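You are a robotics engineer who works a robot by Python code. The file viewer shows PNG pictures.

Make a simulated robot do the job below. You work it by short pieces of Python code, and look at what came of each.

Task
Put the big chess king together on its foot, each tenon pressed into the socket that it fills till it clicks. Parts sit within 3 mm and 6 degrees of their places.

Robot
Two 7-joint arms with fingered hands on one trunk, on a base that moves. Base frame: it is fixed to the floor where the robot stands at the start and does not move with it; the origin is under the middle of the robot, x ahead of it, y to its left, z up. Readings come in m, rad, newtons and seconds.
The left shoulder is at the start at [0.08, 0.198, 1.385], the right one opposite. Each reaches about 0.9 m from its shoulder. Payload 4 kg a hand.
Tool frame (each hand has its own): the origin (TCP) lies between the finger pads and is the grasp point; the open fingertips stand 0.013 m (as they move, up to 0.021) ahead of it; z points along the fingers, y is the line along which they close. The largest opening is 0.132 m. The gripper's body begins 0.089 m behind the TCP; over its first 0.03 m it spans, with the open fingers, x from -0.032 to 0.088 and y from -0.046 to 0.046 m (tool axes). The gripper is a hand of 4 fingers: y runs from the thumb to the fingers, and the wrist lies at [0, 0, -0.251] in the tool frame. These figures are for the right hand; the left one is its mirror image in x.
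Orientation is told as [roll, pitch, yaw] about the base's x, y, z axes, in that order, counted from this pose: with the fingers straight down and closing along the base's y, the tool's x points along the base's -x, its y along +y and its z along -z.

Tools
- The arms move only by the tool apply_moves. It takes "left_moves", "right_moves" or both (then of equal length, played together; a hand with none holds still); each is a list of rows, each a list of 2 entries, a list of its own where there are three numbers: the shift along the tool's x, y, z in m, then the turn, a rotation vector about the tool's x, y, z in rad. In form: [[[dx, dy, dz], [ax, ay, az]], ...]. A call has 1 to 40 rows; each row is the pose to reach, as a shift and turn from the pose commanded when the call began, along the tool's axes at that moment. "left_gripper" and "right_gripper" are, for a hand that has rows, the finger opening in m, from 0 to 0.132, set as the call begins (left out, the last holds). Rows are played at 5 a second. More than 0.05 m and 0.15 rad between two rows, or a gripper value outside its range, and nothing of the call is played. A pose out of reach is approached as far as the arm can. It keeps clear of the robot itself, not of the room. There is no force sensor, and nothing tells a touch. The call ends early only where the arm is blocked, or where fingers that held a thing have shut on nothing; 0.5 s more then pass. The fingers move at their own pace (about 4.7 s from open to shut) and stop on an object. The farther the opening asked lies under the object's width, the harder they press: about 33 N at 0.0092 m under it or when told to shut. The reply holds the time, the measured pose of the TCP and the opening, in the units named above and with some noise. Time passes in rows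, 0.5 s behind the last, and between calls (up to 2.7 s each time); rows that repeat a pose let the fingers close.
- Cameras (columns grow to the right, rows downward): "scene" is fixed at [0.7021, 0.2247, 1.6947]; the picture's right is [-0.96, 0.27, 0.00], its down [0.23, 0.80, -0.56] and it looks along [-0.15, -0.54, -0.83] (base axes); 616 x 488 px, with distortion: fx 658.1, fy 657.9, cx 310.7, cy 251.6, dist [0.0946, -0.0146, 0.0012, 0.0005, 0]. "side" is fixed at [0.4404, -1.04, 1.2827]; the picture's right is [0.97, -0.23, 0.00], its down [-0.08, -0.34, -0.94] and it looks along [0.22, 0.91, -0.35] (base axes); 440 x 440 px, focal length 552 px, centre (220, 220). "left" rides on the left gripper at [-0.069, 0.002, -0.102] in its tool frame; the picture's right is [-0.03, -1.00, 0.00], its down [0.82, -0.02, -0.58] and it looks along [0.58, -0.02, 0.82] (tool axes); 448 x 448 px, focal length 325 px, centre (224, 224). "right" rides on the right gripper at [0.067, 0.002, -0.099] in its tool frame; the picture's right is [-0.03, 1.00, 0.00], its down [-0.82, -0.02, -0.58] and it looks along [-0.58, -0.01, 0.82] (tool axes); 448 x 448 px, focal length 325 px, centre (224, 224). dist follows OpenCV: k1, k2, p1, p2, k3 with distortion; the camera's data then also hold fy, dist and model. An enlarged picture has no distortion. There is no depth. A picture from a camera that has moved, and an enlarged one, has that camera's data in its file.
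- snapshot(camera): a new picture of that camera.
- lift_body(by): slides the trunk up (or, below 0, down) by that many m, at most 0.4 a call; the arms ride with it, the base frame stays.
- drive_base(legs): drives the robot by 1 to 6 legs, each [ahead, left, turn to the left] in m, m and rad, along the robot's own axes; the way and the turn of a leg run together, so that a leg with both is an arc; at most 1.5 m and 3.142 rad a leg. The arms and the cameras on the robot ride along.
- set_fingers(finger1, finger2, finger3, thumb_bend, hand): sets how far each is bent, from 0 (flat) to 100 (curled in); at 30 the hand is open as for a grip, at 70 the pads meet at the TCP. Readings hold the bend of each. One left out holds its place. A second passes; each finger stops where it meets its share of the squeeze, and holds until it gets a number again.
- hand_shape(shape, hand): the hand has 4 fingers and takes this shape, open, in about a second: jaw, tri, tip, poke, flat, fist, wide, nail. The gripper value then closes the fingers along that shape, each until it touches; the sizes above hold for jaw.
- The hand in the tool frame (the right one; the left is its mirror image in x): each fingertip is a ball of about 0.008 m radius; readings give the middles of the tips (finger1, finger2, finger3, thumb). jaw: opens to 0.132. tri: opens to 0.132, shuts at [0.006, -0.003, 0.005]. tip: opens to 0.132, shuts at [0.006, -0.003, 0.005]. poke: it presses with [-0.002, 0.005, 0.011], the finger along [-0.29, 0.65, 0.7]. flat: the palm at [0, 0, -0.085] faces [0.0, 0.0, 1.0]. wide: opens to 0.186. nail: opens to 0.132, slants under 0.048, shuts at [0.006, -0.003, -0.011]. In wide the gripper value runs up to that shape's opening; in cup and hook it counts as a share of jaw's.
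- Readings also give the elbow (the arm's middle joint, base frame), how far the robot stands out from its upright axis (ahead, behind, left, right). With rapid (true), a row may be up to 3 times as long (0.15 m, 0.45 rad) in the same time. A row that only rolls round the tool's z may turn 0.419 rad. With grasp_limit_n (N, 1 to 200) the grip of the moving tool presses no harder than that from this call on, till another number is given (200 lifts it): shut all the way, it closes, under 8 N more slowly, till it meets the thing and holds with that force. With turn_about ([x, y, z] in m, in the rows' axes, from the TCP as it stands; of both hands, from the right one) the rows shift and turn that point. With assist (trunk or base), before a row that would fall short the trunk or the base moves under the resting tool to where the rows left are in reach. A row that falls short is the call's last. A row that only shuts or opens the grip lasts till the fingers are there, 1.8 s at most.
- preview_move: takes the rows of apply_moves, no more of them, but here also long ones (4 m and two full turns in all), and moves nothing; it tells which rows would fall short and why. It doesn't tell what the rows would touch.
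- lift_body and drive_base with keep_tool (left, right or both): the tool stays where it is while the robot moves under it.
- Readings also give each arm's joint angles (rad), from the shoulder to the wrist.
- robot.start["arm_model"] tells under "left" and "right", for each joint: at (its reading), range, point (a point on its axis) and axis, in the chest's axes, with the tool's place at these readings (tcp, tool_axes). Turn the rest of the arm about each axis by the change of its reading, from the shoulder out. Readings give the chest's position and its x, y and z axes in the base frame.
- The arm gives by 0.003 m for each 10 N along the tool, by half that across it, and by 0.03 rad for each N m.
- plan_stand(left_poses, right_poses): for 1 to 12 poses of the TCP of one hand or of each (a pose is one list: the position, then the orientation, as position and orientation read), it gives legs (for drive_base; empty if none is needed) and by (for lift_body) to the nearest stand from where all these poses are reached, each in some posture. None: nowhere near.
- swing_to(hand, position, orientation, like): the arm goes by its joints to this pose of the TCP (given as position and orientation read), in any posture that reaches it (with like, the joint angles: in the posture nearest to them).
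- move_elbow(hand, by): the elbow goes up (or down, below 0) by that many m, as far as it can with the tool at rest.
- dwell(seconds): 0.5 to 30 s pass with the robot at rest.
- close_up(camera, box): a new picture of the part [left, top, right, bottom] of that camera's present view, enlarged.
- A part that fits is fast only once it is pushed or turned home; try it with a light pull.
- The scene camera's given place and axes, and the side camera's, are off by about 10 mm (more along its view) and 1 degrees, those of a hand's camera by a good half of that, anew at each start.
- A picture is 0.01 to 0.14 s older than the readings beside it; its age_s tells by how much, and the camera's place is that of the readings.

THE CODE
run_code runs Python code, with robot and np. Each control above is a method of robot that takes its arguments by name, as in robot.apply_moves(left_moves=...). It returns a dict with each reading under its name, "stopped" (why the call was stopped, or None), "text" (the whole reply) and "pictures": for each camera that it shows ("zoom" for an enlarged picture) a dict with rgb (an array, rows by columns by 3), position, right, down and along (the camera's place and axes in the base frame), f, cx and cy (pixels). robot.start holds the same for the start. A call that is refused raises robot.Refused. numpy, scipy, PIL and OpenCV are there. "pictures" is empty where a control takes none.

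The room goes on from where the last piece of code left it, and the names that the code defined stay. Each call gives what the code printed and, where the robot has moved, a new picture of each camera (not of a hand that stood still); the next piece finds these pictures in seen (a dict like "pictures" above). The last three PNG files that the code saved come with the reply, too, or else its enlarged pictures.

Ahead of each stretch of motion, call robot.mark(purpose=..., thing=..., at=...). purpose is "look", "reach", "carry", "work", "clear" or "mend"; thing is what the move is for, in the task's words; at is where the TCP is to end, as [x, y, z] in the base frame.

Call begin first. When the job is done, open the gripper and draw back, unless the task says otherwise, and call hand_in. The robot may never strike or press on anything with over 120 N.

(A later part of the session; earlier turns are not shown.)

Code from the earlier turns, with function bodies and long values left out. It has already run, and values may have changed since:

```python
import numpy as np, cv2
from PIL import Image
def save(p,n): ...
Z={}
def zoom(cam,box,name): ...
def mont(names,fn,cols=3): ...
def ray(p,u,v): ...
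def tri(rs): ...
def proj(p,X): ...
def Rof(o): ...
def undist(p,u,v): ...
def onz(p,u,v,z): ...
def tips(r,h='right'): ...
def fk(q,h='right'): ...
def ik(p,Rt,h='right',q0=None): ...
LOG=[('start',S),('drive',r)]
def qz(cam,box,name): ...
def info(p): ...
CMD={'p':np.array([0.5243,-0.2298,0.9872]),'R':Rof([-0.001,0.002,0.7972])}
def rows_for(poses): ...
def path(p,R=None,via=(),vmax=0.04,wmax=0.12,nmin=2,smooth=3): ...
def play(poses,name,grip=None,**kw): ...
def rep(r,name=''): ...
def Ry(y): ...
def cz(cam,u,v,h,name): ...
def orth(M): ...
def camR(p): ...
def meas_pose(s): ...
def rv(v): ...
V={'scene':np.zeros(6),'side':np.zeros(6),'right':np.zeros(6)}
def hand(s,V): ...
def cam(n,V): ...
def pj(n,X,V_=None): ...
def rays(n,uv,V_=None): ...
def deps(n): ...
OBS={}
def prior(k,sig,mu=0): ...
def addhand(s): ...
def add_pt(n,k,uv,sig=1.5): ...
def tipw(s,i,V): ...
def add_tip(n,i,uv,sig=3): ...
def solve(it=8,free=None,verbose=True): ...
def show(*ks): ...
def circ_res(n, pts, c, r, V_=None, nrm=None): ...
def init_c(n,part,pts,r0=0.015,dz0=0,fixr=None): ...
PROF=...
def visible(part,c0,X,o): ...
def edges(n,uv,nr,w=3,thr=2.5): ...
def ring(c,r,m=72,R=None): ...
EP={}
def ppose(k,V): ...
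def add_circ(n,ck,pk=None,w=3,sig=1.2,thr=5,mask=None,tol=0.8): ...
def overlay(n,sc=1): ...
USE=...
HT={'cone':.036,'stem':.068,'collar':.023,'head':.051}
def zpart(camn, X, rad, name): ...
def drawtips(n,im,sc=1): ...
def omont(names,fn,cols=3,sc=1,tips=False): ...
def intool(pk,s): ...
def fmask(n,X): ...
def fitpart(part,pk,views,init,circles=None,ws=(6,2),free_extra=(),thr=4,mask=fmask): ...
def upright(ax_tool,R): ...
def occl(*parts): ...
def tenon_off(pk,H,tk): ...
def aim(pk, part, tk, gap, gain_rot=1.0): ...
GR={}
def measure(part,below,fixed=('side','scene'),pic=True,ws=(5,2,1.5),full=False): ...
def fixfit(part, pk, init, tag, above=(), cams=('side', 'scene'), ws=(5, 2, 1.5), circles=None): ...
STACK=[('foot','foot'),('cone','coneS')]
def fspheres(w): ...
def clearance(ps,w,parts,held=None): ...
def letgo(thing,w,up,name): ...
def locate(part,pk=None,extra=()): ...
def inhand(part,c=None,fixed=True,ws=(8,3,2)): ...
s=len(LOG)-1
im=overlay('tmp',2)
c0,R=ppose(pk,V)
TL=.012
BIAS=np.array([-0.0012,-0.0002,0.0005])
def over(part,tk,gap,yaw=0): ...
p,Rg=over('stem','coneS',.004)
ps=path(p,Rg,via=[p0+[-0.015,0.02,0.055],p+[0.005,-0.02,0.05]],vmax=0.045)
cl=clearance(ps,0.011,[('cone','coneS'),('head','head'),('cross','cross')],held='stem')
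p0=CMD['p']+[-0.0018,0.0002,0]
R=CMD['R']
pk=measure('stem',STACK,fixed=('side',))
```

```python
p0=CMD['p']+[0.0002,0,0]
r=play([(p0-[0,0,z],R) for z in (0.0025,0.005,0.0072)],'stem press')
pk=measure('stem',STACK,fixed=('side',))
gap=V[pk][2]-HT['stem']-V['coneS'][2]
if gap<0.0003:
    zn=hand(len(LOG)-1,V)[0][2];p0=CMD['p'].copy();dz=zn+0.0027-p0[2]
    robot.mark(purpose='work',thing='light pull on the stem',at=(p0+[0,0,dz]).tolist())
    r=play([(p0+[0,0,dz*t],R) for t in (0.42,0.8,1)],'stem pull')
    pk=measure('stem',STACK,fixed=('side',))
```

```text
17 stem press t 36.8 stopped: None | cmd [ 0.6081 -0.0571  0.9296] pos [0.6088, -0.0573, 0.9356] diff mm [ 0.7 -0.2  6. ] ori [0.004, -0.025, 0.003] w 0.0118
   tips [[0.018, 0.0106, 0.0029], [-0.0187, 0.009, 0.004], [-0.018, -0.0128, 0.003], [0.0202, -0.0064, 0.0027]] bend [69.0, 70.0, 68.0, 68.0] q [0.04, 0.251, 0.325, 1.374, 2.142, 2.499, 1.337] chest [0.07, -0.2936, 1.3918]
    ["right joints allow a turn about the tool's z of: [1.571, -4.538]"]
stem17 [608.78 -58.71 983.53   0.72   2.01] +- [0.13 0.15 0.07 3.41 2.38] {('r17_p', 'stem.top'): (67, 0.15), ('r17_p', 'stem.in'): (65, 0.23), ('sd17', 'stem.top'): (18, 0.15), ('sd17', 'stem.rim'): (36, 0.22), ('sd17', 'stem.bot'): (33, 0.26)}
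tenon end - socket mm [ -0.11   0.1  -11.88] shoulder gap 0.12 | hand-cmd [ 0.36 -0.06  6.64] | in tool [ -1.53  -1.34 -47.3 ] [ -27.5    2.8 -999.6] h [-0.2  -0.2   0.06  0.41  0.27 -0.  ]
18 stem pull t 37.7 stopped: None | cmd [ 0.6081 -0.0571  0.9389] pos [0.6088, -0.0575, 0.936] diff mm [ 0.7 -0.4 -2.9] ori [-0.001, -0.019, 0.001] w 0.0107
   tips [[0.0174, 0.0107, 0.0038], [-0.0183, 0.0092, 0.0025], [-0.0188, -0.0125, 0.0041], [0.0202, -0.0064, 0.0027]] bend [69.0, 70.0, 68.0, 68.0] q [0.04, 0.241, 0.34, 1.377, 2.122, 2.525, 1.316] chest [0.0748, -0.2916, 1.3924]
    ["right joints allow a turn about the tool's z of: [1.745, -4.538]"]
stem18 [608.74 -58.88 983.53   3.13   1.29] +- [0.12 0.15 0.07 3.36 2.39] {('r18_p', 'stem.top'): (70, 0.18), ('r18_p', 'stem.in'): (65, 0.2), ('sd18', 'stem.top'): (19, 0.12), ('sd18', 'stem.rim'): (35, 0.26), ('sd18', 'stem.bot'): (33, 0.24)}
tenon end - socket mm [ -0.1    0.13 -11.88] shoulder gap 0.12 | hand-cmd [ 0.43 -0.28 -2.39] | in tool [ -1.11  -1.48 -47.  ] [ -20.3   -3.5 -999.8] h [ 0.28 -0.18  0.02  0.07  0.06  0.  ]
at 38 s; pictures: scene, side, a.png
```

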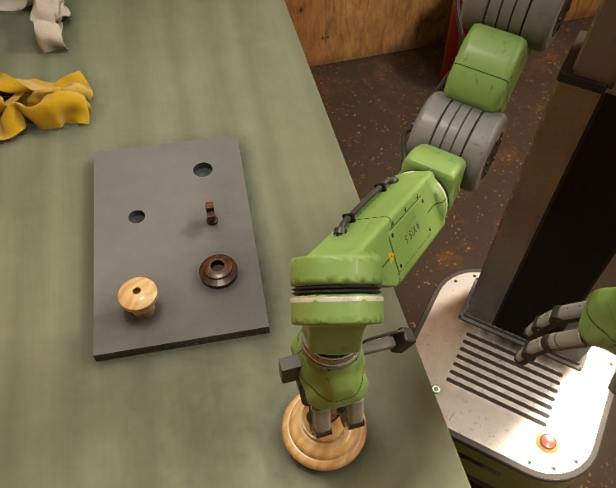

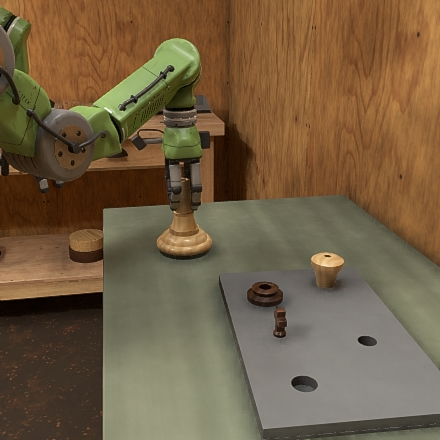

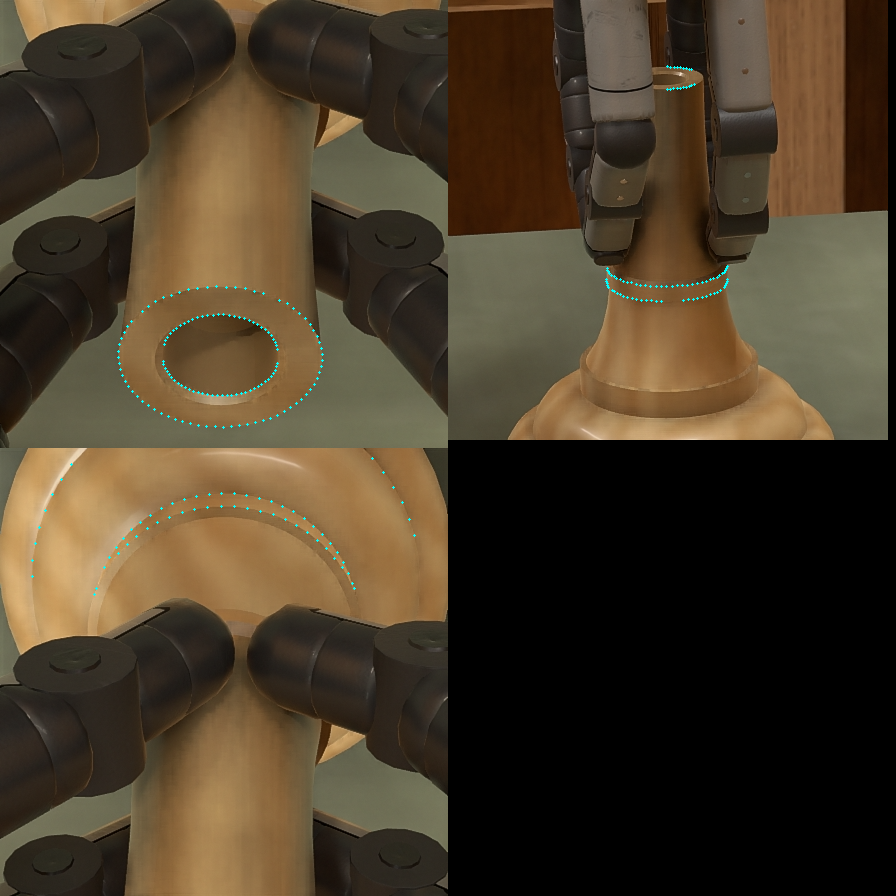

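```python
def stack_on(part,below):
    k=part+'S';V[k]=V[below][:3]+[0,0,HT[part]];OBS['st_'+part]=([k,below],lambda V:(V[k]-V[below][:3]-[0,0,HT[part]])/1.2e-4);STACK.append((part,k))
stack_on('stem','coneS')
letgo('stem of the chess king',0.056,0.065,'clear stem')
c=V['collar'];p0=CMD['p'];tg=np.array([c[0]-0.001,c[1]+0.002,0.8848])
ps=path(tg,Ry(0),via=[p0+[0.003,-0.01,.03],[tg[0]-.01,tg[1]+.03,1.0],[tg[0],tg[1],0.93]],vmax=0.04)
cl=clearance(ps,0.056,[('stem','stemS'),('collar','collar'),('cross','cross')])
assert min(min(v) for v in cl.values())>=6
robot.mark(purpose='reach',thing='collar of the chess king',at=tg.tolist())
r=play(ps,'at collar')
d=locate('collar',extra=['head'])
s=len(LOG)-1;names=[]
for cm,t in(('side','sd'),('scene','sc')):
    for i,(part,pk) in enumerate(STACK):
        n='%s%d_%s'%(t,s,part);zpart(cm,V[pk]+[0,0,PROF[part][0][0]/2],.06,n);names.append(n)
        for ck in (USE[part] if part!='foot' else ['step']): add_circ(n,part+'.'+ck,pk,w=2,thr=3,mask=occl(*STACK[i+1:]))
solve();show('foot','coneS','stemS','collar');print({k:(len(EP[k]),round(float(np.sqrt(np.mean(OBS[k][1](V)**2))*1.2),2)) for k in EP if k[0] in names})
print((V['collar']-hand(s,V)[0])*1e3)
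```

```text
19 clear stem t 40.1 stopped: None | cmd [ 0.6081 -0.0571  1.0039] pos [0.6081, -0.0576, 1.0053] diff mm [ 0.  -0.5  1.4] ori [0.001, -0.021, 0.001] w 0.0557
   tips [[0.0176, 0.0358, 0.005], [-0.0184, 0.0367, 0.0046], [-0.0186, -0.0363, 0.006], [0.0176, -0.0363, 0.0054]] bend [53.0, 53.0, 53.0, 53.0] q [0.042, 0.155, 0.677, 1.248, 1.827, 2.864, 1.019] chest [0.0727, -0.2921, 1.3912]
    ["right joints allow a turn about the tool's z of: [1.92, -4.538]"]
stem [23, 26, 28, 28, 28, 39, 59, 89, 122, 151, 172, 181, 182, 181, 181]
collar [231, 232, 225, 206, 184, 160, 135, 113, 97, 77, 51, 30, 15, 9, 6]
cross [314, 314, 302, 280, 253, 222, 190, 158, 126, 94, 64, 42, 29, 24, 23]
20 at collar t 43.6 stopped: None | cmd [ 0.6891 -0.3199  0.8848] pos [0.6899, -0.3179, 0.8848] diff mm [0.8 2.  0. ] ori [0.002, 0.004, 0.003] w 0.0557
   tips [[0.0176, 0.0358, 0.005], [-0.0184, 0.0367, 0.0046], [-0.0186, -0.0363, 0.006], [0.0176, -0.0363, 0.0054]] bend [53.0, 53.0, 53.0, 53.0] q [0.672, 0.009, 0.536, 1.271, 2.314, 2.286, 0.862] chest [0.073, -0.2928, 1.3916]
    ["right joints allow a turn about the tool's z of: [2.094, -4.189]"]
h [-0.45  0.19 -0.22  0.86 -0.44  0.55] hand-cmd [ 0.8   0.61 -0.29] part-hand [ 0.2  -2.61 -2.34] {('r20_p', 'collar.up'): (63, 0.2), ('r20_p', 'collar.in'): (49, 0.13), ('r20_p', 'collar.rim'): (61, 0.25), ('r20_p', 'collar.bot'): (24, 0.52), ('r20_head', 'head.rim'): (31, 0.27), ('r20_head', 'head.bot'): (36, 0.19)}
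chi2 537.4 n 7552 par 313
foot [608.73 -58.81 879.35] +- [0.31 0.29 0.33]
coneS [608.54 -58.87 915.33] +- [0.31 0.29 0.32]
stemS [608.41 -58.96 983.5 ] +- [0.31 0.3  0.31]
collar [ 690.07 -321.86  882.21] +- [0.28 0.26 0.32]
{('sd20_foot', 'foot.step'): (31, 0.53), ('sd20_cone', 'cone.top'): (21, 1.05), ('sd20_cone', 'cone.rim'): (46, 0.23), ('sd20_cone', 'cone.bot'): (33, 0.31), ('sd20_stem', 'stem.top'): (29, 0.32), ('sd20_stem', 'stem.in'): (30, 1.01), ('sd20_stem', 'stem.rim'): (46, 0.2), ('sd20_stem', 'stem.bot'): (30, 0.25), ('sc20_foot', 'foot.step'): (45, 1.01), ('sc20_cone', 'cone.rim'): (48, 0.53), ('sc20_cone', 'cone.bot'): (21, 0.66), ('sc20_stem', 'stem.top'): (59, 0.15), ('sc20_stem', 'stem.in'): (58, 0.15), ('sc20_stem', 'stem.rim'): (41, 0.16), ('sc20_stem', 'stem.bot'): (16, 0.26)}
[ 0.19305172 -2.62968475 -2.31667422]
at 44 s; pictures: scene, right, side, a.png
```

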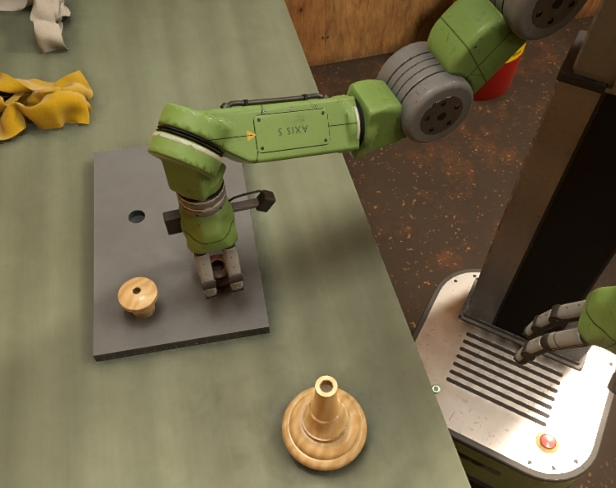

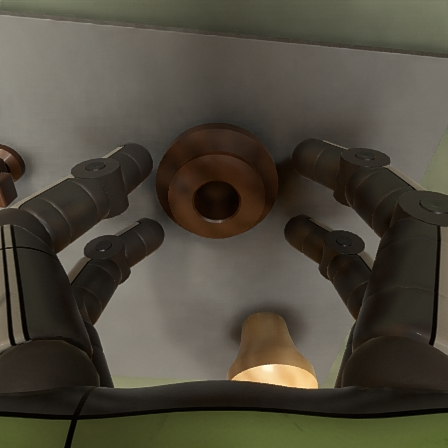

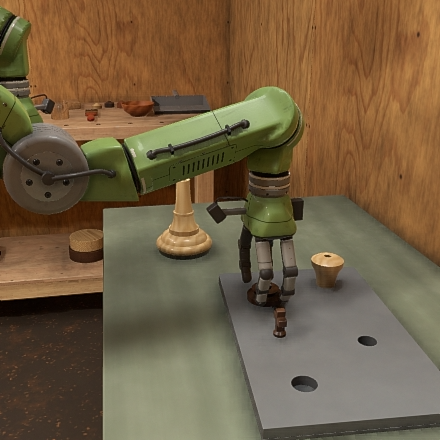

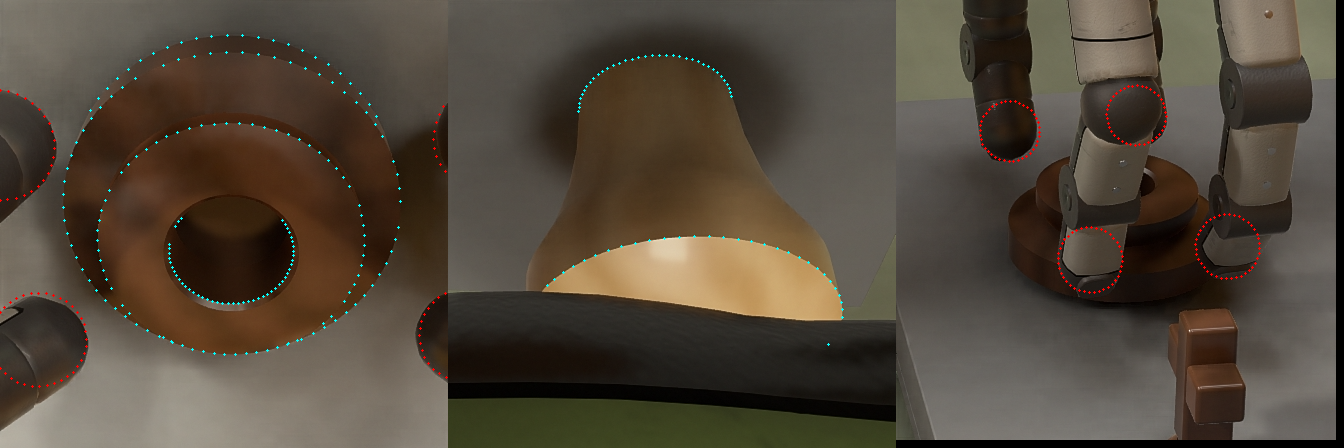

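```python
for k in list(OBS):
    if not isinstance(k,str) and k[0] in names: del OBS[k];EP.pop(k,None)
def restack(cams=(('side','sd'),('scene','sc')),pic=None):
    global STACK
    s=len(LOG)-1;new=[]
    for part,pk in STACK:
        k='%sE%d'%(part,s);V[k]=V[pk][:3].copy()
        if new: OBS['st_'+k]=([k,new[-1][1]],lambda V,k=k,b=new[-1][1],part=part:(V[k]-V[b]-[0,0,HT[part]])/1.2e-4)
        new.append((part,k))
    STACK=new;names=[]
    for cm,t in cams:
        for i,(part,pk) in enumerate(STACK):
            n='%s%d_%s'%(t,s,part);zpart(cm,V[pk]+[0,0,PROF[part][0][0]/2],.06,n);names.append((n,i))
    for w in (4,1.5):
        for n,i in names:
            part,pk=STACK[i]
            for ck in (USE[part] if part!='foot' else ['step']):
                if (ck in('in','top') and i<len(STACK)-1) or (ck=='in' and n[:2]=='sd'): continue
                add_circ(n,part+'.'+ck,pk,w=w,thr=3,mask=occl(*STACK[i+1:]))
        solve(free=[k for _,k in STACK],verbose=False)
    solve();show(*[k for _,k in STACK]);nn=[n for n,_ in names]
    print({k:(len(EP[k]),round(float(np.sqrt(np.mean(OBS[k][1](V)**2))*1.2),2)) for k in EP if k[0] in nn})
    if pic: omont(nn,pic,cols=len(STACK))
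restack()
d=V['collar']-hand(20,V)[0];print(d*1e3)
p=CMD['p']+[d[0],d[1]+0.0002,-0.0004]
r=play([(p,CMD['R'])]*6,'grip collar',grip=0.0215)
GR['c'],GR['a']=np.array([-0.0004,0,-0.002]),np.array([0,0,-1.])
inhand('collar',ws=(10,4,2))
```

```text
chi2 401.6 n 7550 par 322
footE20 [608.31 -58.92 879.4 ] +- [0.31 0.3  0.33]
coneE20 [608.28 -58.91 915.41] +- [0.31 0.3  0.32]
stemE20 [608.26 -58.97 983.47] +- [0.31 0.3  0.32]
{('sd20_foot', 'foot.step'): (32, 0.1), ('sd20_cone', 'cone.rim'): (47, 0.13), ('sd20_cone', 'cone.bot'): (32, 0.11), ('sd20_stem', 'stem.top'): (30, 0.23), ('sd20_stem', 'stem.rim'): (46, 0.13), ('sd20_stem', 'stem.bot'): (32, 0.22), ('sc20_foot', 'foot.step'): (47, 0.26), ('sc20_cone', 'cone.rim'): (48, 0.18), ('sc20_cone', 'cone.bot'): (30, 0.48), ('sc20_stem', 'stem.top'): (72, 0.15), ('sc20_stem', 'stem.in'): (67, 0.12), ('sc20_stem', 'stem.rim'): (45, 0.2), ('sc20_stem', 'stem.bot'): (18, 0.21)}
[ 0.21206904 -2.63488458 -2.35206235]
21 grip collar t 44.9 stopped: None | cmd [ 0.6893 -0.3223  0.8844] pos [0.6889, -0.3231, 0.8832] diff mm [-0.4 -0.8 -1.2] ori [0.002, 0.003, 0.003] w 0.0301
   tips [[0.0177, 0.0245, 0.0061], [-0.0178, 0.023, 0.0061], [-0.0179, -0.0245, 0.0061], [0.0197, -0.0158, 0.0025]] bend [60.0, 60.0, 60.0, 62.0] q [0.679, 0.005, 0.534, 1.272, 2.318, 2.281, 0.859] chest [0.0727, -0.2928, 1.3916]
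    ["right joints allow a turn about the tool's z of: [2.094, -4.014]"]
collar21 [ 689.03 -323.01  883.44  -33.93   12.27] +- [0.09 0.06 0.23 5.73 5.7 ] {('r21_p', 'collar.up'): (10, 0.86), ('r21_p', 'collar.in'): (13, 1.57), ('r21_p', 'collar.rim'): (17, 0.71), ('r21_p', 'collar.bot'): (16, 0.25)}
in tool [ 0.45  0.04 -0.28] [  -9.6   37.  -999.3]
at 45 s; pictures: scene, right, side, a.png
```

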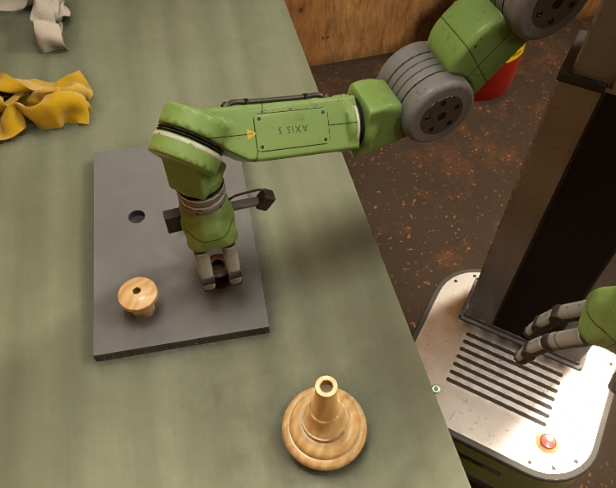

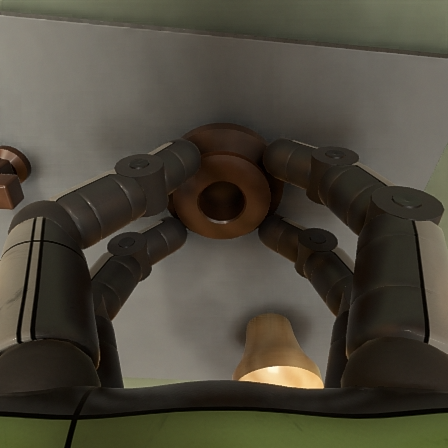

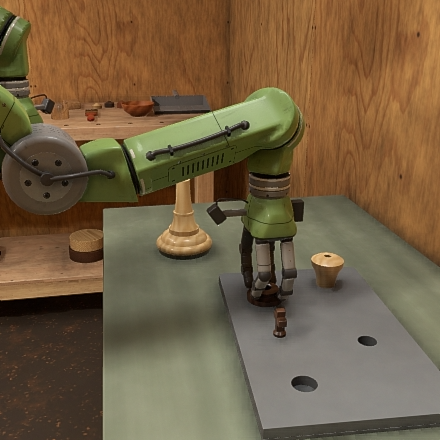

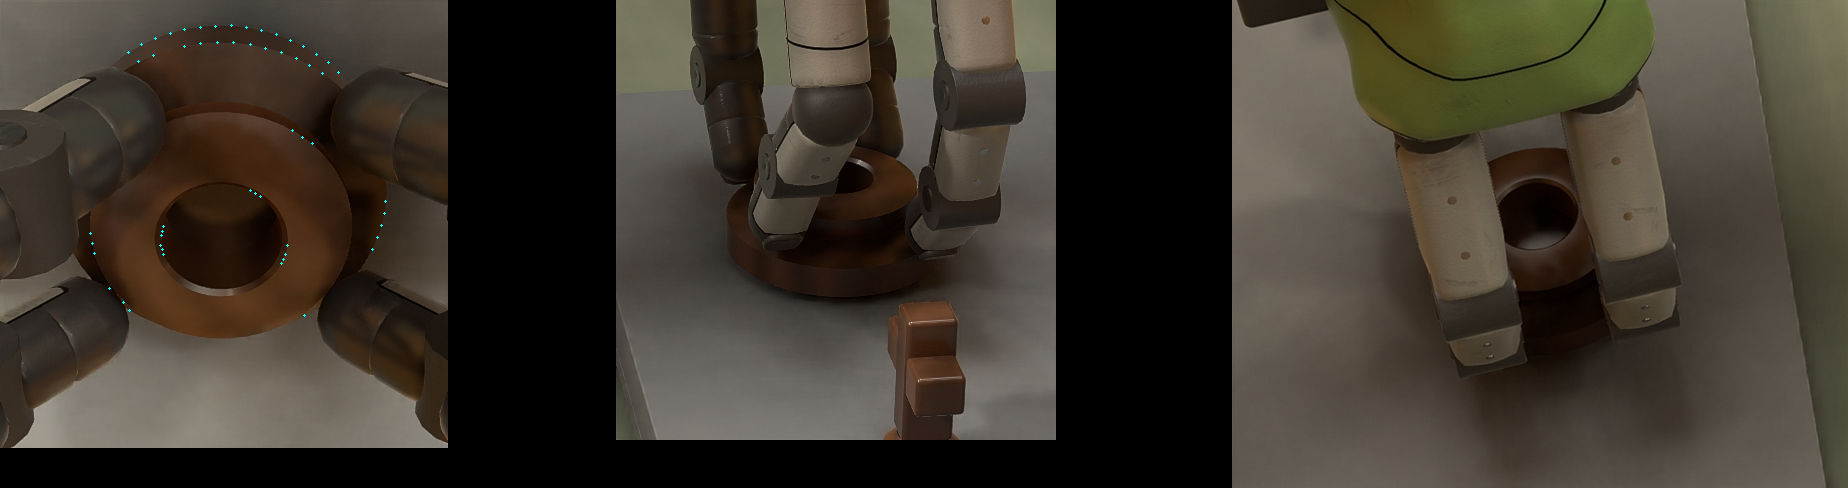

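```python
GR['c'],GR['a']=np.array([-0.0004,0,0.002]),np.array([0,0,-1.])
inhand('collar',ws=(10,4,2))
def bright(n,g=0.55): return (255*(Z[n]['rgb']/255.)**g).astype(np.uint8)
for n,(u,v) in {'t3':(190,158),'t0':(272,158),'t2':(175,228),'t1':(270,228)}.items(): cz('right',u,v,38,n)
Image.fromarray(np.vstack([np.hstack([drawtips(n,bright(n)) for n in row]) for row in(('t3','t0'),('t2','t1'))])).save('b.png')
Image.fromarray(np.hstack([cv2.resize(bright('sd21')[80:340,80:400],None,fx=3,fy=3,interpolation=cv2.INTER_CUBIC),cv2.resize(bright('sc21')[140:400,160:480],None,fx=3,fy=3,interpolation=cv2.INTER_CUBIC)])).save('c.png')
print(LOG[-1][1]['text'])
```

```text
collar21 [ 689.44 -323.52  881.7     7.33   -2.37] +- [0.06 0.04 0.11 3.93 2.84] {('r21_p', 'collar.up'): (51, 0.34), ('r21_p', 'collar.in'): (45, 0.67), ('r21_p', 'collar.rim'): (24, 0.32), ('r21_p', 'collar.bot'): (17, 0.26)}
in tool [ 0.04 -0.48  1.46] [    5.2    -4.2 -1000. ]
time_s: 44.9
left_position: [0.3162, 0.0074, 0.9881]
left_orientation: [0.0, 0.003, 0.798]
left_grip_width: 0.1318
left_shape: jaw
left_bend: [30.0, 30.0, 30.0, 30.0]
left_fingertips: [[-0.0177, 0.0742, 0.0055], [0.0177, 0.0734, 0.005], [0.0179, -0.0735, 0.0053], [-0.0178, -0.0739, 0.0053]]
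left_joint angles: [-0.487, -0.48, 1.164, 1.346, 1.946, 2.752, -2.278]
left_elbow: [0.0366, -0.0788, 1.1357]
right_position: [0.6889, -0.3231, 0.8832]
right_orientation: [0.002, 0.003, 0.003]
right_grip_width: 0.0301
right_shape: jaw
right_bend: [60.0, 60.0, 60.0, 62.0]
right_fingertips: [[0.0177, 0.0245, 0.0061], [-0.0178, 0.023, 0.0061], [-0.0179, -0.0245, 0.0061], [0.0197, -0.0158, 0.0025]]
right_joint angles: [0.679, 0.005, 0.534, 1.272, 2.318, 2.281, 0.859]
right_elbow: [0.384, -0.361, 1.0989]
right joints allow a turn about the tool's z of: [2.094, -4.014]
trunk travel left (down, up): [-0.801, 0.039]
robot x, y, heading: [0.0687, -0.2933, 0.801]
stands out: [0.482, 0.275, 0.31, 0.527]
chest position: [0.0727, -0.2928, 1.3916]
chest axes: [[0.6984, 0.7157, -0.0015], [-0.7157, 0.6984, 0.0009], [0.0018, 0.0004, 1.0]]
at 45 s; pictures: a.png, b.png, c.png
```

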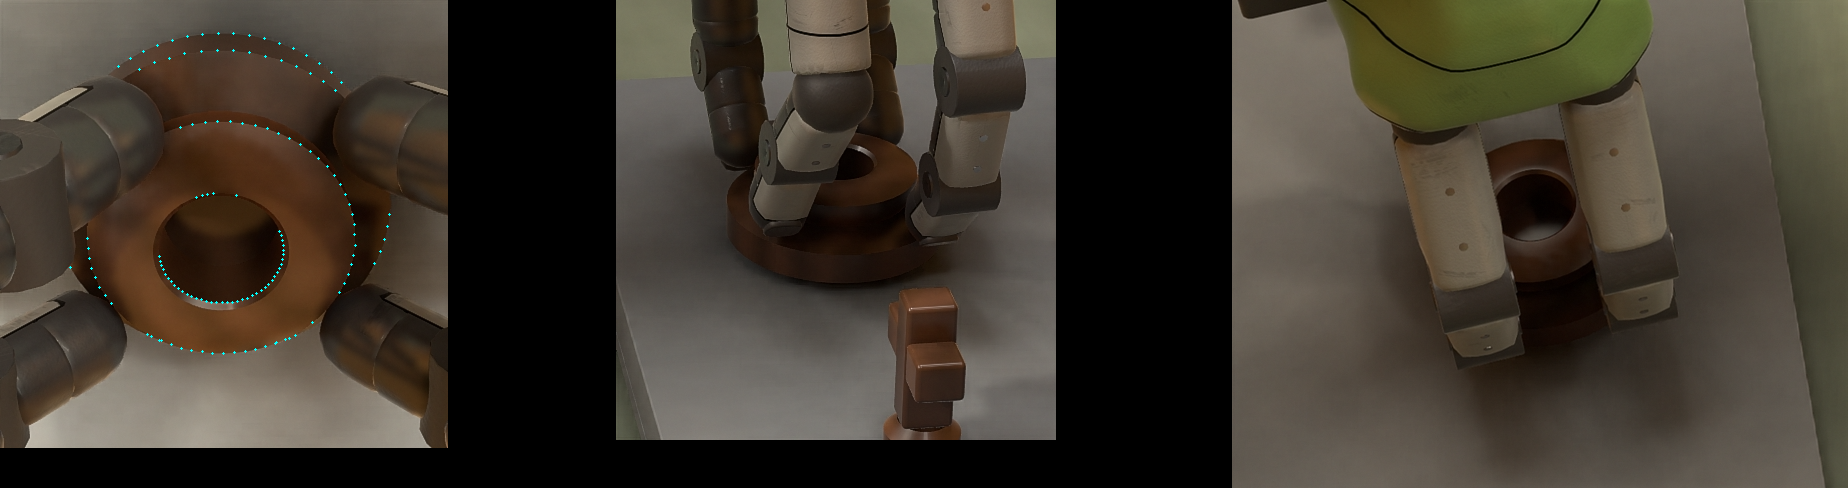

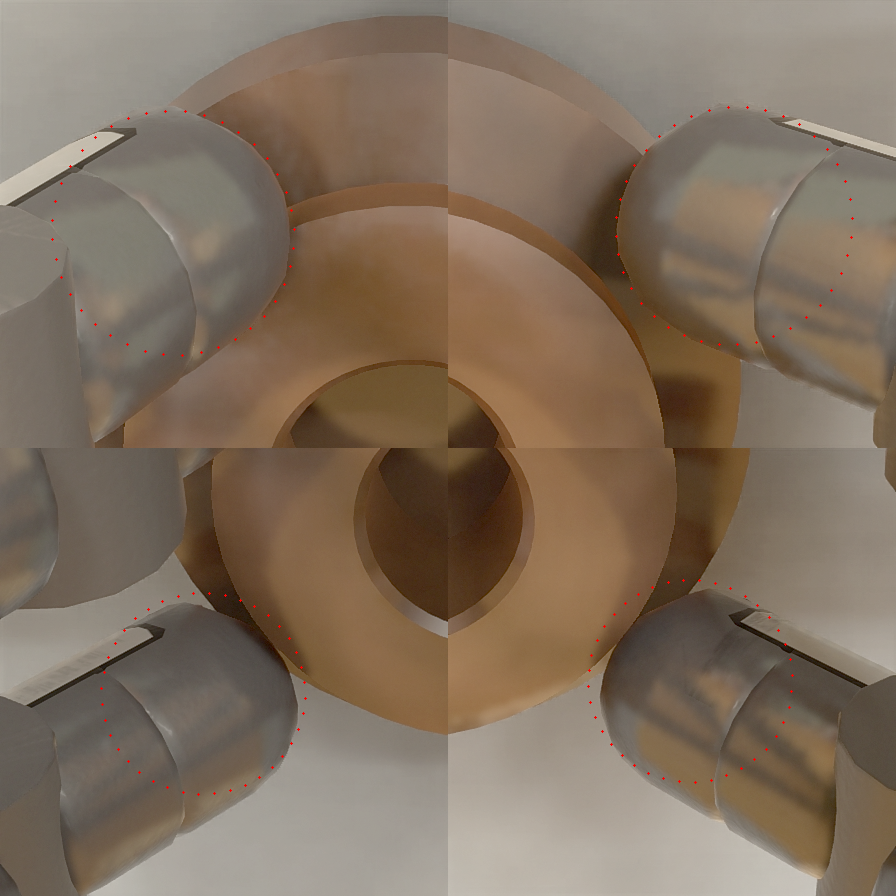

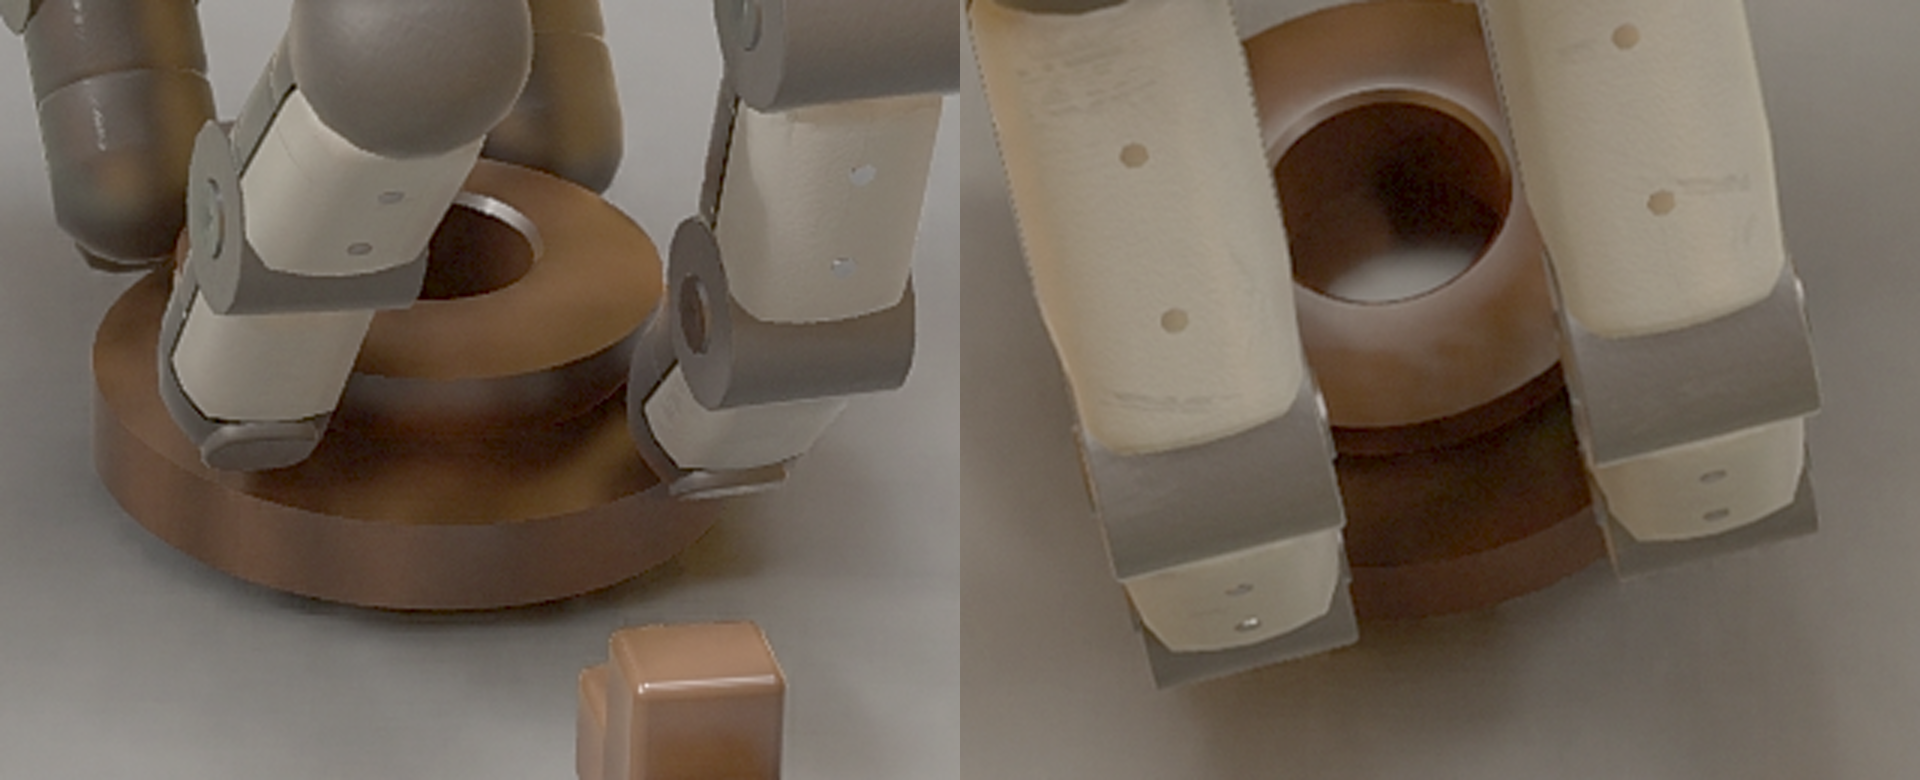

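```python
robot.mark(purpose='carry',thing='collar of the chess king',at=[0.6083,-0.059,1.008])
r=play(path(CMD['p']+[0,0,0.007],nmin=3),'lift collar a')
pk=inhand('collar',ws=(10,4,2))
if np.hypot(*GR['a'][:2])<0.05 and abs(GR['c'][2]-0.0015)<0.0015:
    r=play(path(CMD['p']+[0,0,0.033],vmax=0.014),'lift collar b')
    pk=inhand('collar',ws=(10,4,2))
```

```text
22 lift collar a t 45.8 stopped: None | cmd [ 0.6893 -0.3223  0.8914] pos [0.6908, -0.3224, 0.8921] diff mm [ 1.5 -0.1  0.7] ori [0.004, 0.003, 0.003] w 0.03
   tips [[0.0177, 0.0245, 0.0061], [-0.0178, 0.023, 0.0061], [-0.0179, -0.0245, 0.0061], [0.0197, -0.0158, 0.0025]] bend [60.0, 60.0, 60.0, 62.0] q [0.681, 0.002, 0.553, 1.274, 2.299, 2.313, 0.836] chest [0.0728, -0.2927, 1.3915]
    ["right joints allow a turn about the tool's z of: [2.269, -4.014]"]
collar22 [ 690.86 -323.08  889.94    9.71   -7.5 ] +- [0.06 0.04 0.11 3.99 2.72] {('r22_p', 'collar.up'): (52, 0.53), ('r22_p', 'collar.in'): (50, 0.86), ('r22_p', 'collar.rim'): (22, 0.44), ('r22_p', 'collar.bot'): (17, 0.31)}
in tool [ 0.07 -0.44  1.53] [  10.2   -5.4 -999.9]
23 lift collar b t 46.9 stopped: None | cmd [ 0.6893 -0.3223  0.9244] pos [0.6906, -0.3253, 0.9252] diff mm [ 1.3 -3.   0.8] ori [0.004, 0.003, 0.001] w 0.0301
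   tips [[0.0177, 0.0245, 0.0061], [-0.0178, 0.023, 0.0061], [-0.0179, -0.0245, 0.0061], [0.0197, -0.0158, 0.0025]] bend [60.0, 60.0, 60.0, 62.0] q [0.688, -0.028, 0.66, 1.276, 2.194, 2.457, 0.728] chest [0.0729, -0.2928, 1.3915]
    ["right joints allow a turn about the tool's z of: [2.443, -4.014]"]
collar23 [ 691.04 -325.88  923.38    8.48   -4.15] +- [0.06 0.04 0.11 3.98 2.79] {('r23_p', 'collar.up'): (49, 0.38), ('r23_p', 'collar.in'): (47, 0.75), ('r23_p', 'collar.rim'): (24, 0.46), ('r23_p', 'collar.bot'): (16, 0.31)}
in tool [-0.01 -0.47  1.56] [    6.3    -4.  -1000. ]
at 47 s; pictures: scene, right, side, a.png
```

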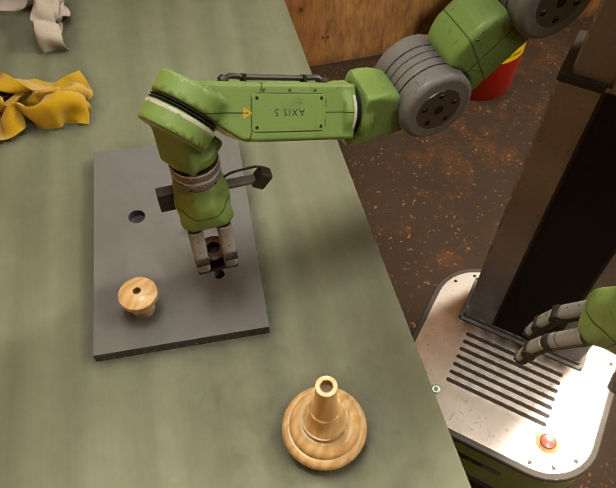

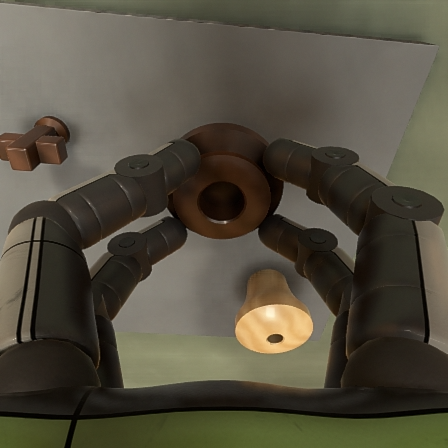

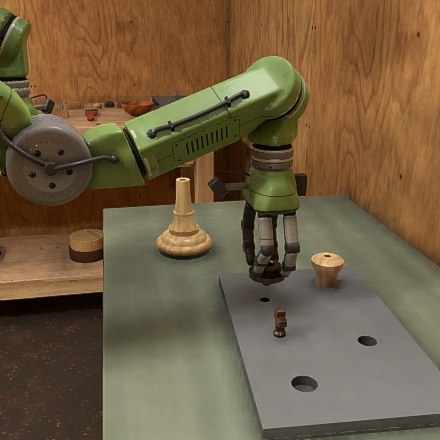

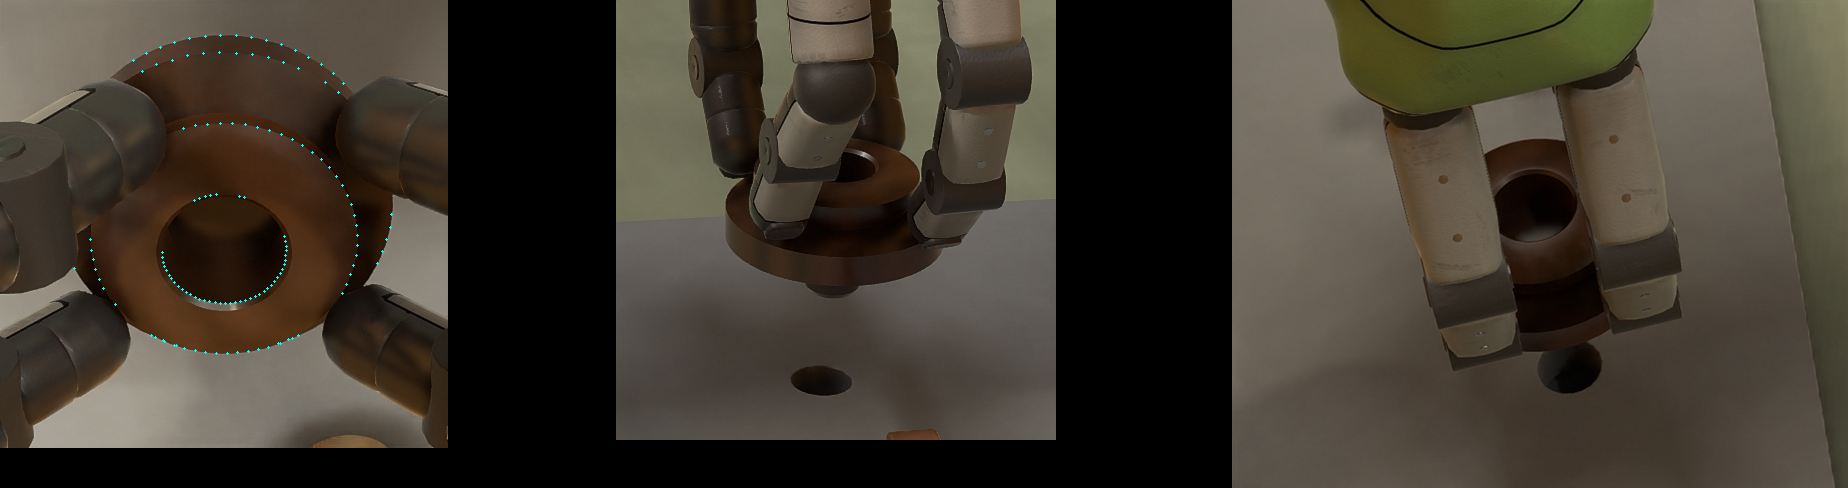

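```python
cz('right',38,143,38,'r23_cross');zpart('right',V['head']-[0,0,.022],.036,'r23_head')
for w in (8,2):
    for c in USE['head']: add_circ('r23_head','head.'+c,w=w,thr=3,mask=fmask)
    solve(free=['h23','collar23'],verbose=False)
BIAS=np.array([0.0002,-0.0004,0.0003])
p,Rg=over('collar',STACK[-1][1],.004);p0=CMD['p']
ps=path(p,Rg,via=[p0+[-0.01,0.04,0.08],p+[0.003,-0.015,0.045]],vmax=0.04)
cl=clearance(ps,0.03,[STACK[-1],('head','head'),('cross','cross')],held='collar')
pv=robot.preview_move(right_moves=rows_for(ps));print(pv['text'])
assert min(min(v) for v in cl.values())>=2 and pv['text'].startswith('every row')
r=play(ps,'collar over')
pk=measure('collar',STACK,full=True)
```

```text
stem [194, 189, 181, 168, 149, 125, 98, 76, 57, 40, 33, 19, 7, 3]
head [64, 64, 67, 75, 92, 114, 139, 168, 197, 225, 248, 262, 261, 261]
cross [53, 59, 72, 91, 118, 150, 185, 220, 254, 286, 313, 331, 333, 333]
every row is in reach
right fingertips at the last pose, as now bent (base frame): [[0.59, -0.036, 1.018], [0.626, -0.036, 1.018], [0.626, -0.085, 1.018], [0.588, -0.076, 1.023]]
24 collar over t 49.9 stopped: None | cmd [ 0.6081 -0.0581  1.0237] pos [0.6086, -0.0591, 1.0237] diff mm [ 0.5 -1.  -0. ] ori [-0.001, 0.009, 0.002] w 0.0297
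   tips [[0.0177, 0.0245, 0.0061], [-0.0178, 0.023, 0.0061], [-0.0179, -0.0245, 0.0061], [0.0201, -0.0153, 0.0031]] bend [60.0, 60.0, 60.0, 62.0] q [0.054, 0.065, 0.974, 1.005, 1.902, 2.81, 1.068] chest [0.0729, -0.2919, 1.3915]
    ["right joints allow a turn about the tool's z of: [1.92, -4.538]"]
collar24 [ 607.12  -60.32 1022.14   -2.63   14.65] +- [0.05 0.08 0.08 3.13 2.45] {('r24_p', 'collar.up'): (49, 0.18), ('r24_p', 'collar.in'): (56, 0.14), ('r24_p', 'collar.rim'): (23, 0.25), ('r24_p', 'collar.bot'): (16, 0.2), ('sd24', 'collar.up'): (10, 0.22), ('sd24', 'collar.rim'): (23, 0.26), ('sd24', 'collar.bot'): (36, 0.27), ('sc24', 'collar.rim'): (15, 0.25), ('sc24', 'collar.bot'): (8, 0.31)}
chi2 499.6 n 8529 par 366
tenon end - socket mm [-1.64 -1.46  3.6 ] shoulder gap 15.59 | hand-cmd [-1.01 -1.81 -0.09] | in tool [-0.15 -0.38  1.54] [   -4.     2. -1000.] h [-0.68 -0.61 -0.24 -0.78  0.85 -0.01]
at 50 s; pictures: scene, right, side, a.png
```

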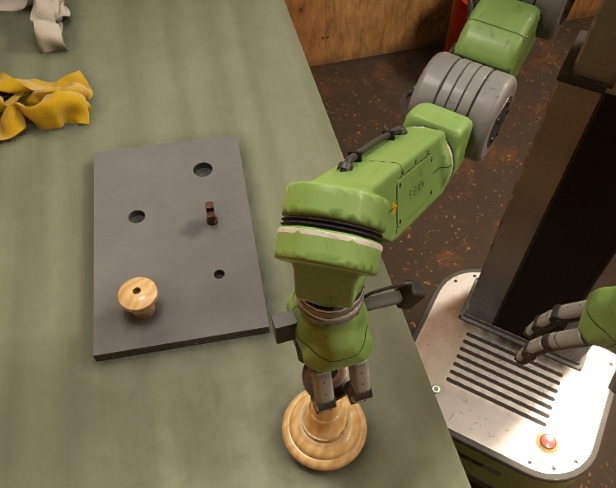

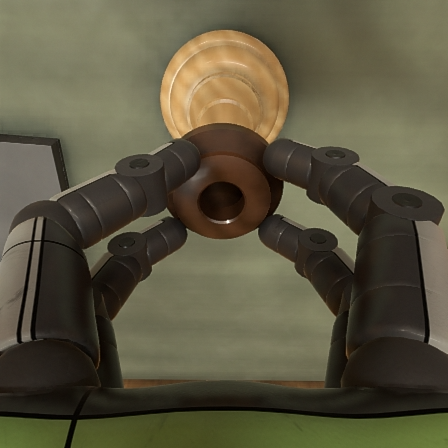

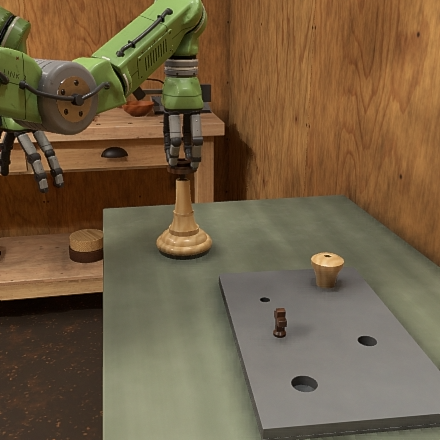

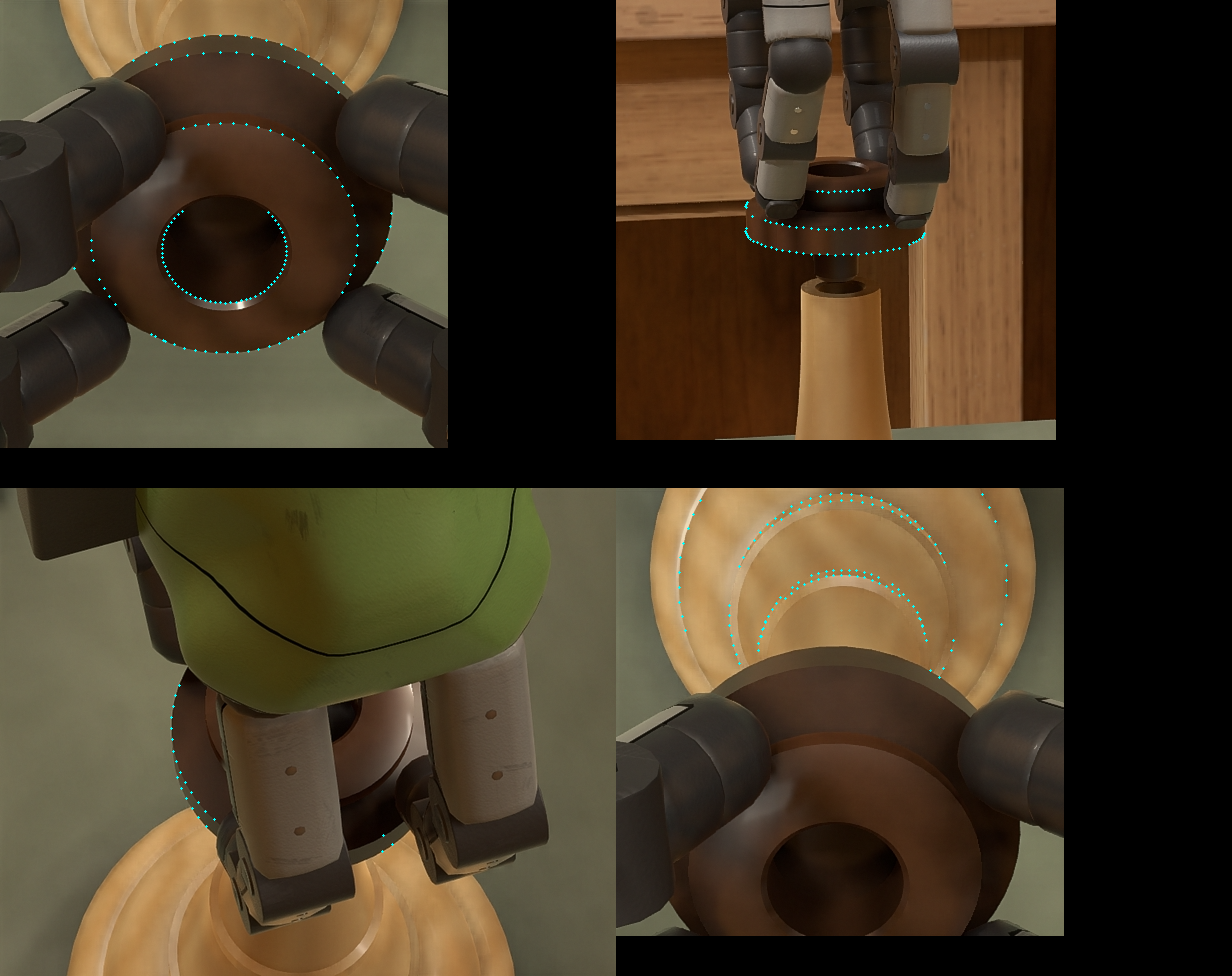

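```python
def off(pk,part):
    c0,R=ppose(pk,V);return c0-R[:,2]*(HT[part]+TL)-V[STACK[-1][1]][:3]
p,R=aim(pk,'collar',STACK[-1][1],0.001,gain_rot=0.85)
p[:2]+=off(pk,'collar')[:2]*0.3
r=play(path(p,R,nmin=2),'collar mouth')
pk=measure('collar',STACK);o=off(pk,'collar')
if np.hypot(*o[:2])<0.0012:
    p0=CMD['p']-np.r_[o[:2]*0.7,0];D=o[2]+TL
    robot.mark(purpose='work',thing='tenon of the collar into the stem',at=(p0-[0,0,D]).tolist())
    r=play([(p0-[0,0,D*t],R) for t in (0.06,0.2,0.4,0.62,0.83,1)],'collar in')
    pk=measure('collar',STACK)
```

```text
25 collar mouth t 50.7 stopped: None | cmd [ 0.6088 -0.0572  1.0211] pos [0.6084, -0.0584, 1.021] diff mm [-0.4 -1.2 -0.1] ori [0.002, -0.004, 0.003] w 0.0297
   tips [[0.0177, 0.0245, 0.0061], [-0.0178, 0.023, 0.0061], [-0.0179, -0.0245, 0.0061], [0.0201, -0.0153, 0.0031]] bend [60.0, 60.0, 60.0, 62.0] q [0.049, 0.058, 0.965, 1.011, 1.955, 2.738, 1.133] chest [0.0736, -0.2919, 1.3943]
    ["right joints allow a turn about the tool's z of: [1.92, -4.538]"]
collar25 [ 609.2   -58.9  1019.88   -0.41    0.61] +- [0.05 0.09 0.08 3.21 2.43] {('r25_p', 'collar.up'): (48, 0.2), ('r25_p', 'collar.in'): (54, 0.29), ('r25_p', 'collar.rim'): (23, 0.27), ('r25_p', 'collar.bot'): (16, 0.48), ('sd25', 'collar.up'): (10, 0.12), ('sd25', 'collar.rim'): (23, 0.24), ('sd25', 'collar.bot'): (38, 0.23), ('sc25', 'collar.rim'): (16, 0.5), ('sc25', 'collar.bot'): (11, 0.42)}
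tenon end - socket mm [0.85 0.01 1.36] shoulder gap 13.36 | hand-cmd [ 0.21 -1.36  0.46] | in tool [-0.22 -0.38  1.72] [    0.4     3.5 -1000. ] h [ 1.08 -0.29  0.29  0.58  5.54 -0.01]
26 collar in t 52.4 stopped: None | cmd [ 0.6082 -0.0572  1.0078] pos [0.6081, -0.0583, 1.0097] diff mm [-0.1 -1.1  1.9] ori [0.004, -0.007, 0.002] w 0.0297
   tips [[0.0177, 0.0245, 0.0061], [-0.0178, 0.023, 0.0061], [-0.0179, -0.0245, 0.0061], [0.0201, -0.0153, 0.0031]] bend [60.0, 60.0, 60.0, 62.0] q [0.049, 0.068, 0.899, 1.054, 1.993, 2.697, 1.171] chest [0.0725, -0.2907, 1.3941]
    ["right joints allow a turn about the tool's z of: [1.92, -4.538]"]
collar26 [ 608.6   -58.84 1007.56    0.3    -2.75] +- [0.05 0.08 0.08 3.17 2.44] {('r26_p', 'collar.up'): (49, 0.18), ('r26_p', 'collar.in'): (55, 0.32), ('r26_p', 'collar.rim'): (23, 0.22), ('r26_p', 'collar.bot'): (16, 0.14), ('sd26', 'collar.up'): (10, 0.15), ('sd26', 'collar.rim'): (23, 0.19), ('sd26', 'collar.bot'): (38, 0.17), ('sc26', 'collar.rim'): (14, 0.15), ('sc26', 'collar.bot'): (12, 0.27)}
tenon end - socket mm [  0.36   0.09 -10.96] shoulder gap 1.04 | hand-cmd [ 0.23 -1.27  1.3 ] | in tool [-0.18 -0.41  1.52] [   -5.3     3.7 -1000. ] h [-0.16 -0.06 -0.34  0.58  0.09 -0.  ]
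at 52 s; pictures: scene, right, side, a.png
```

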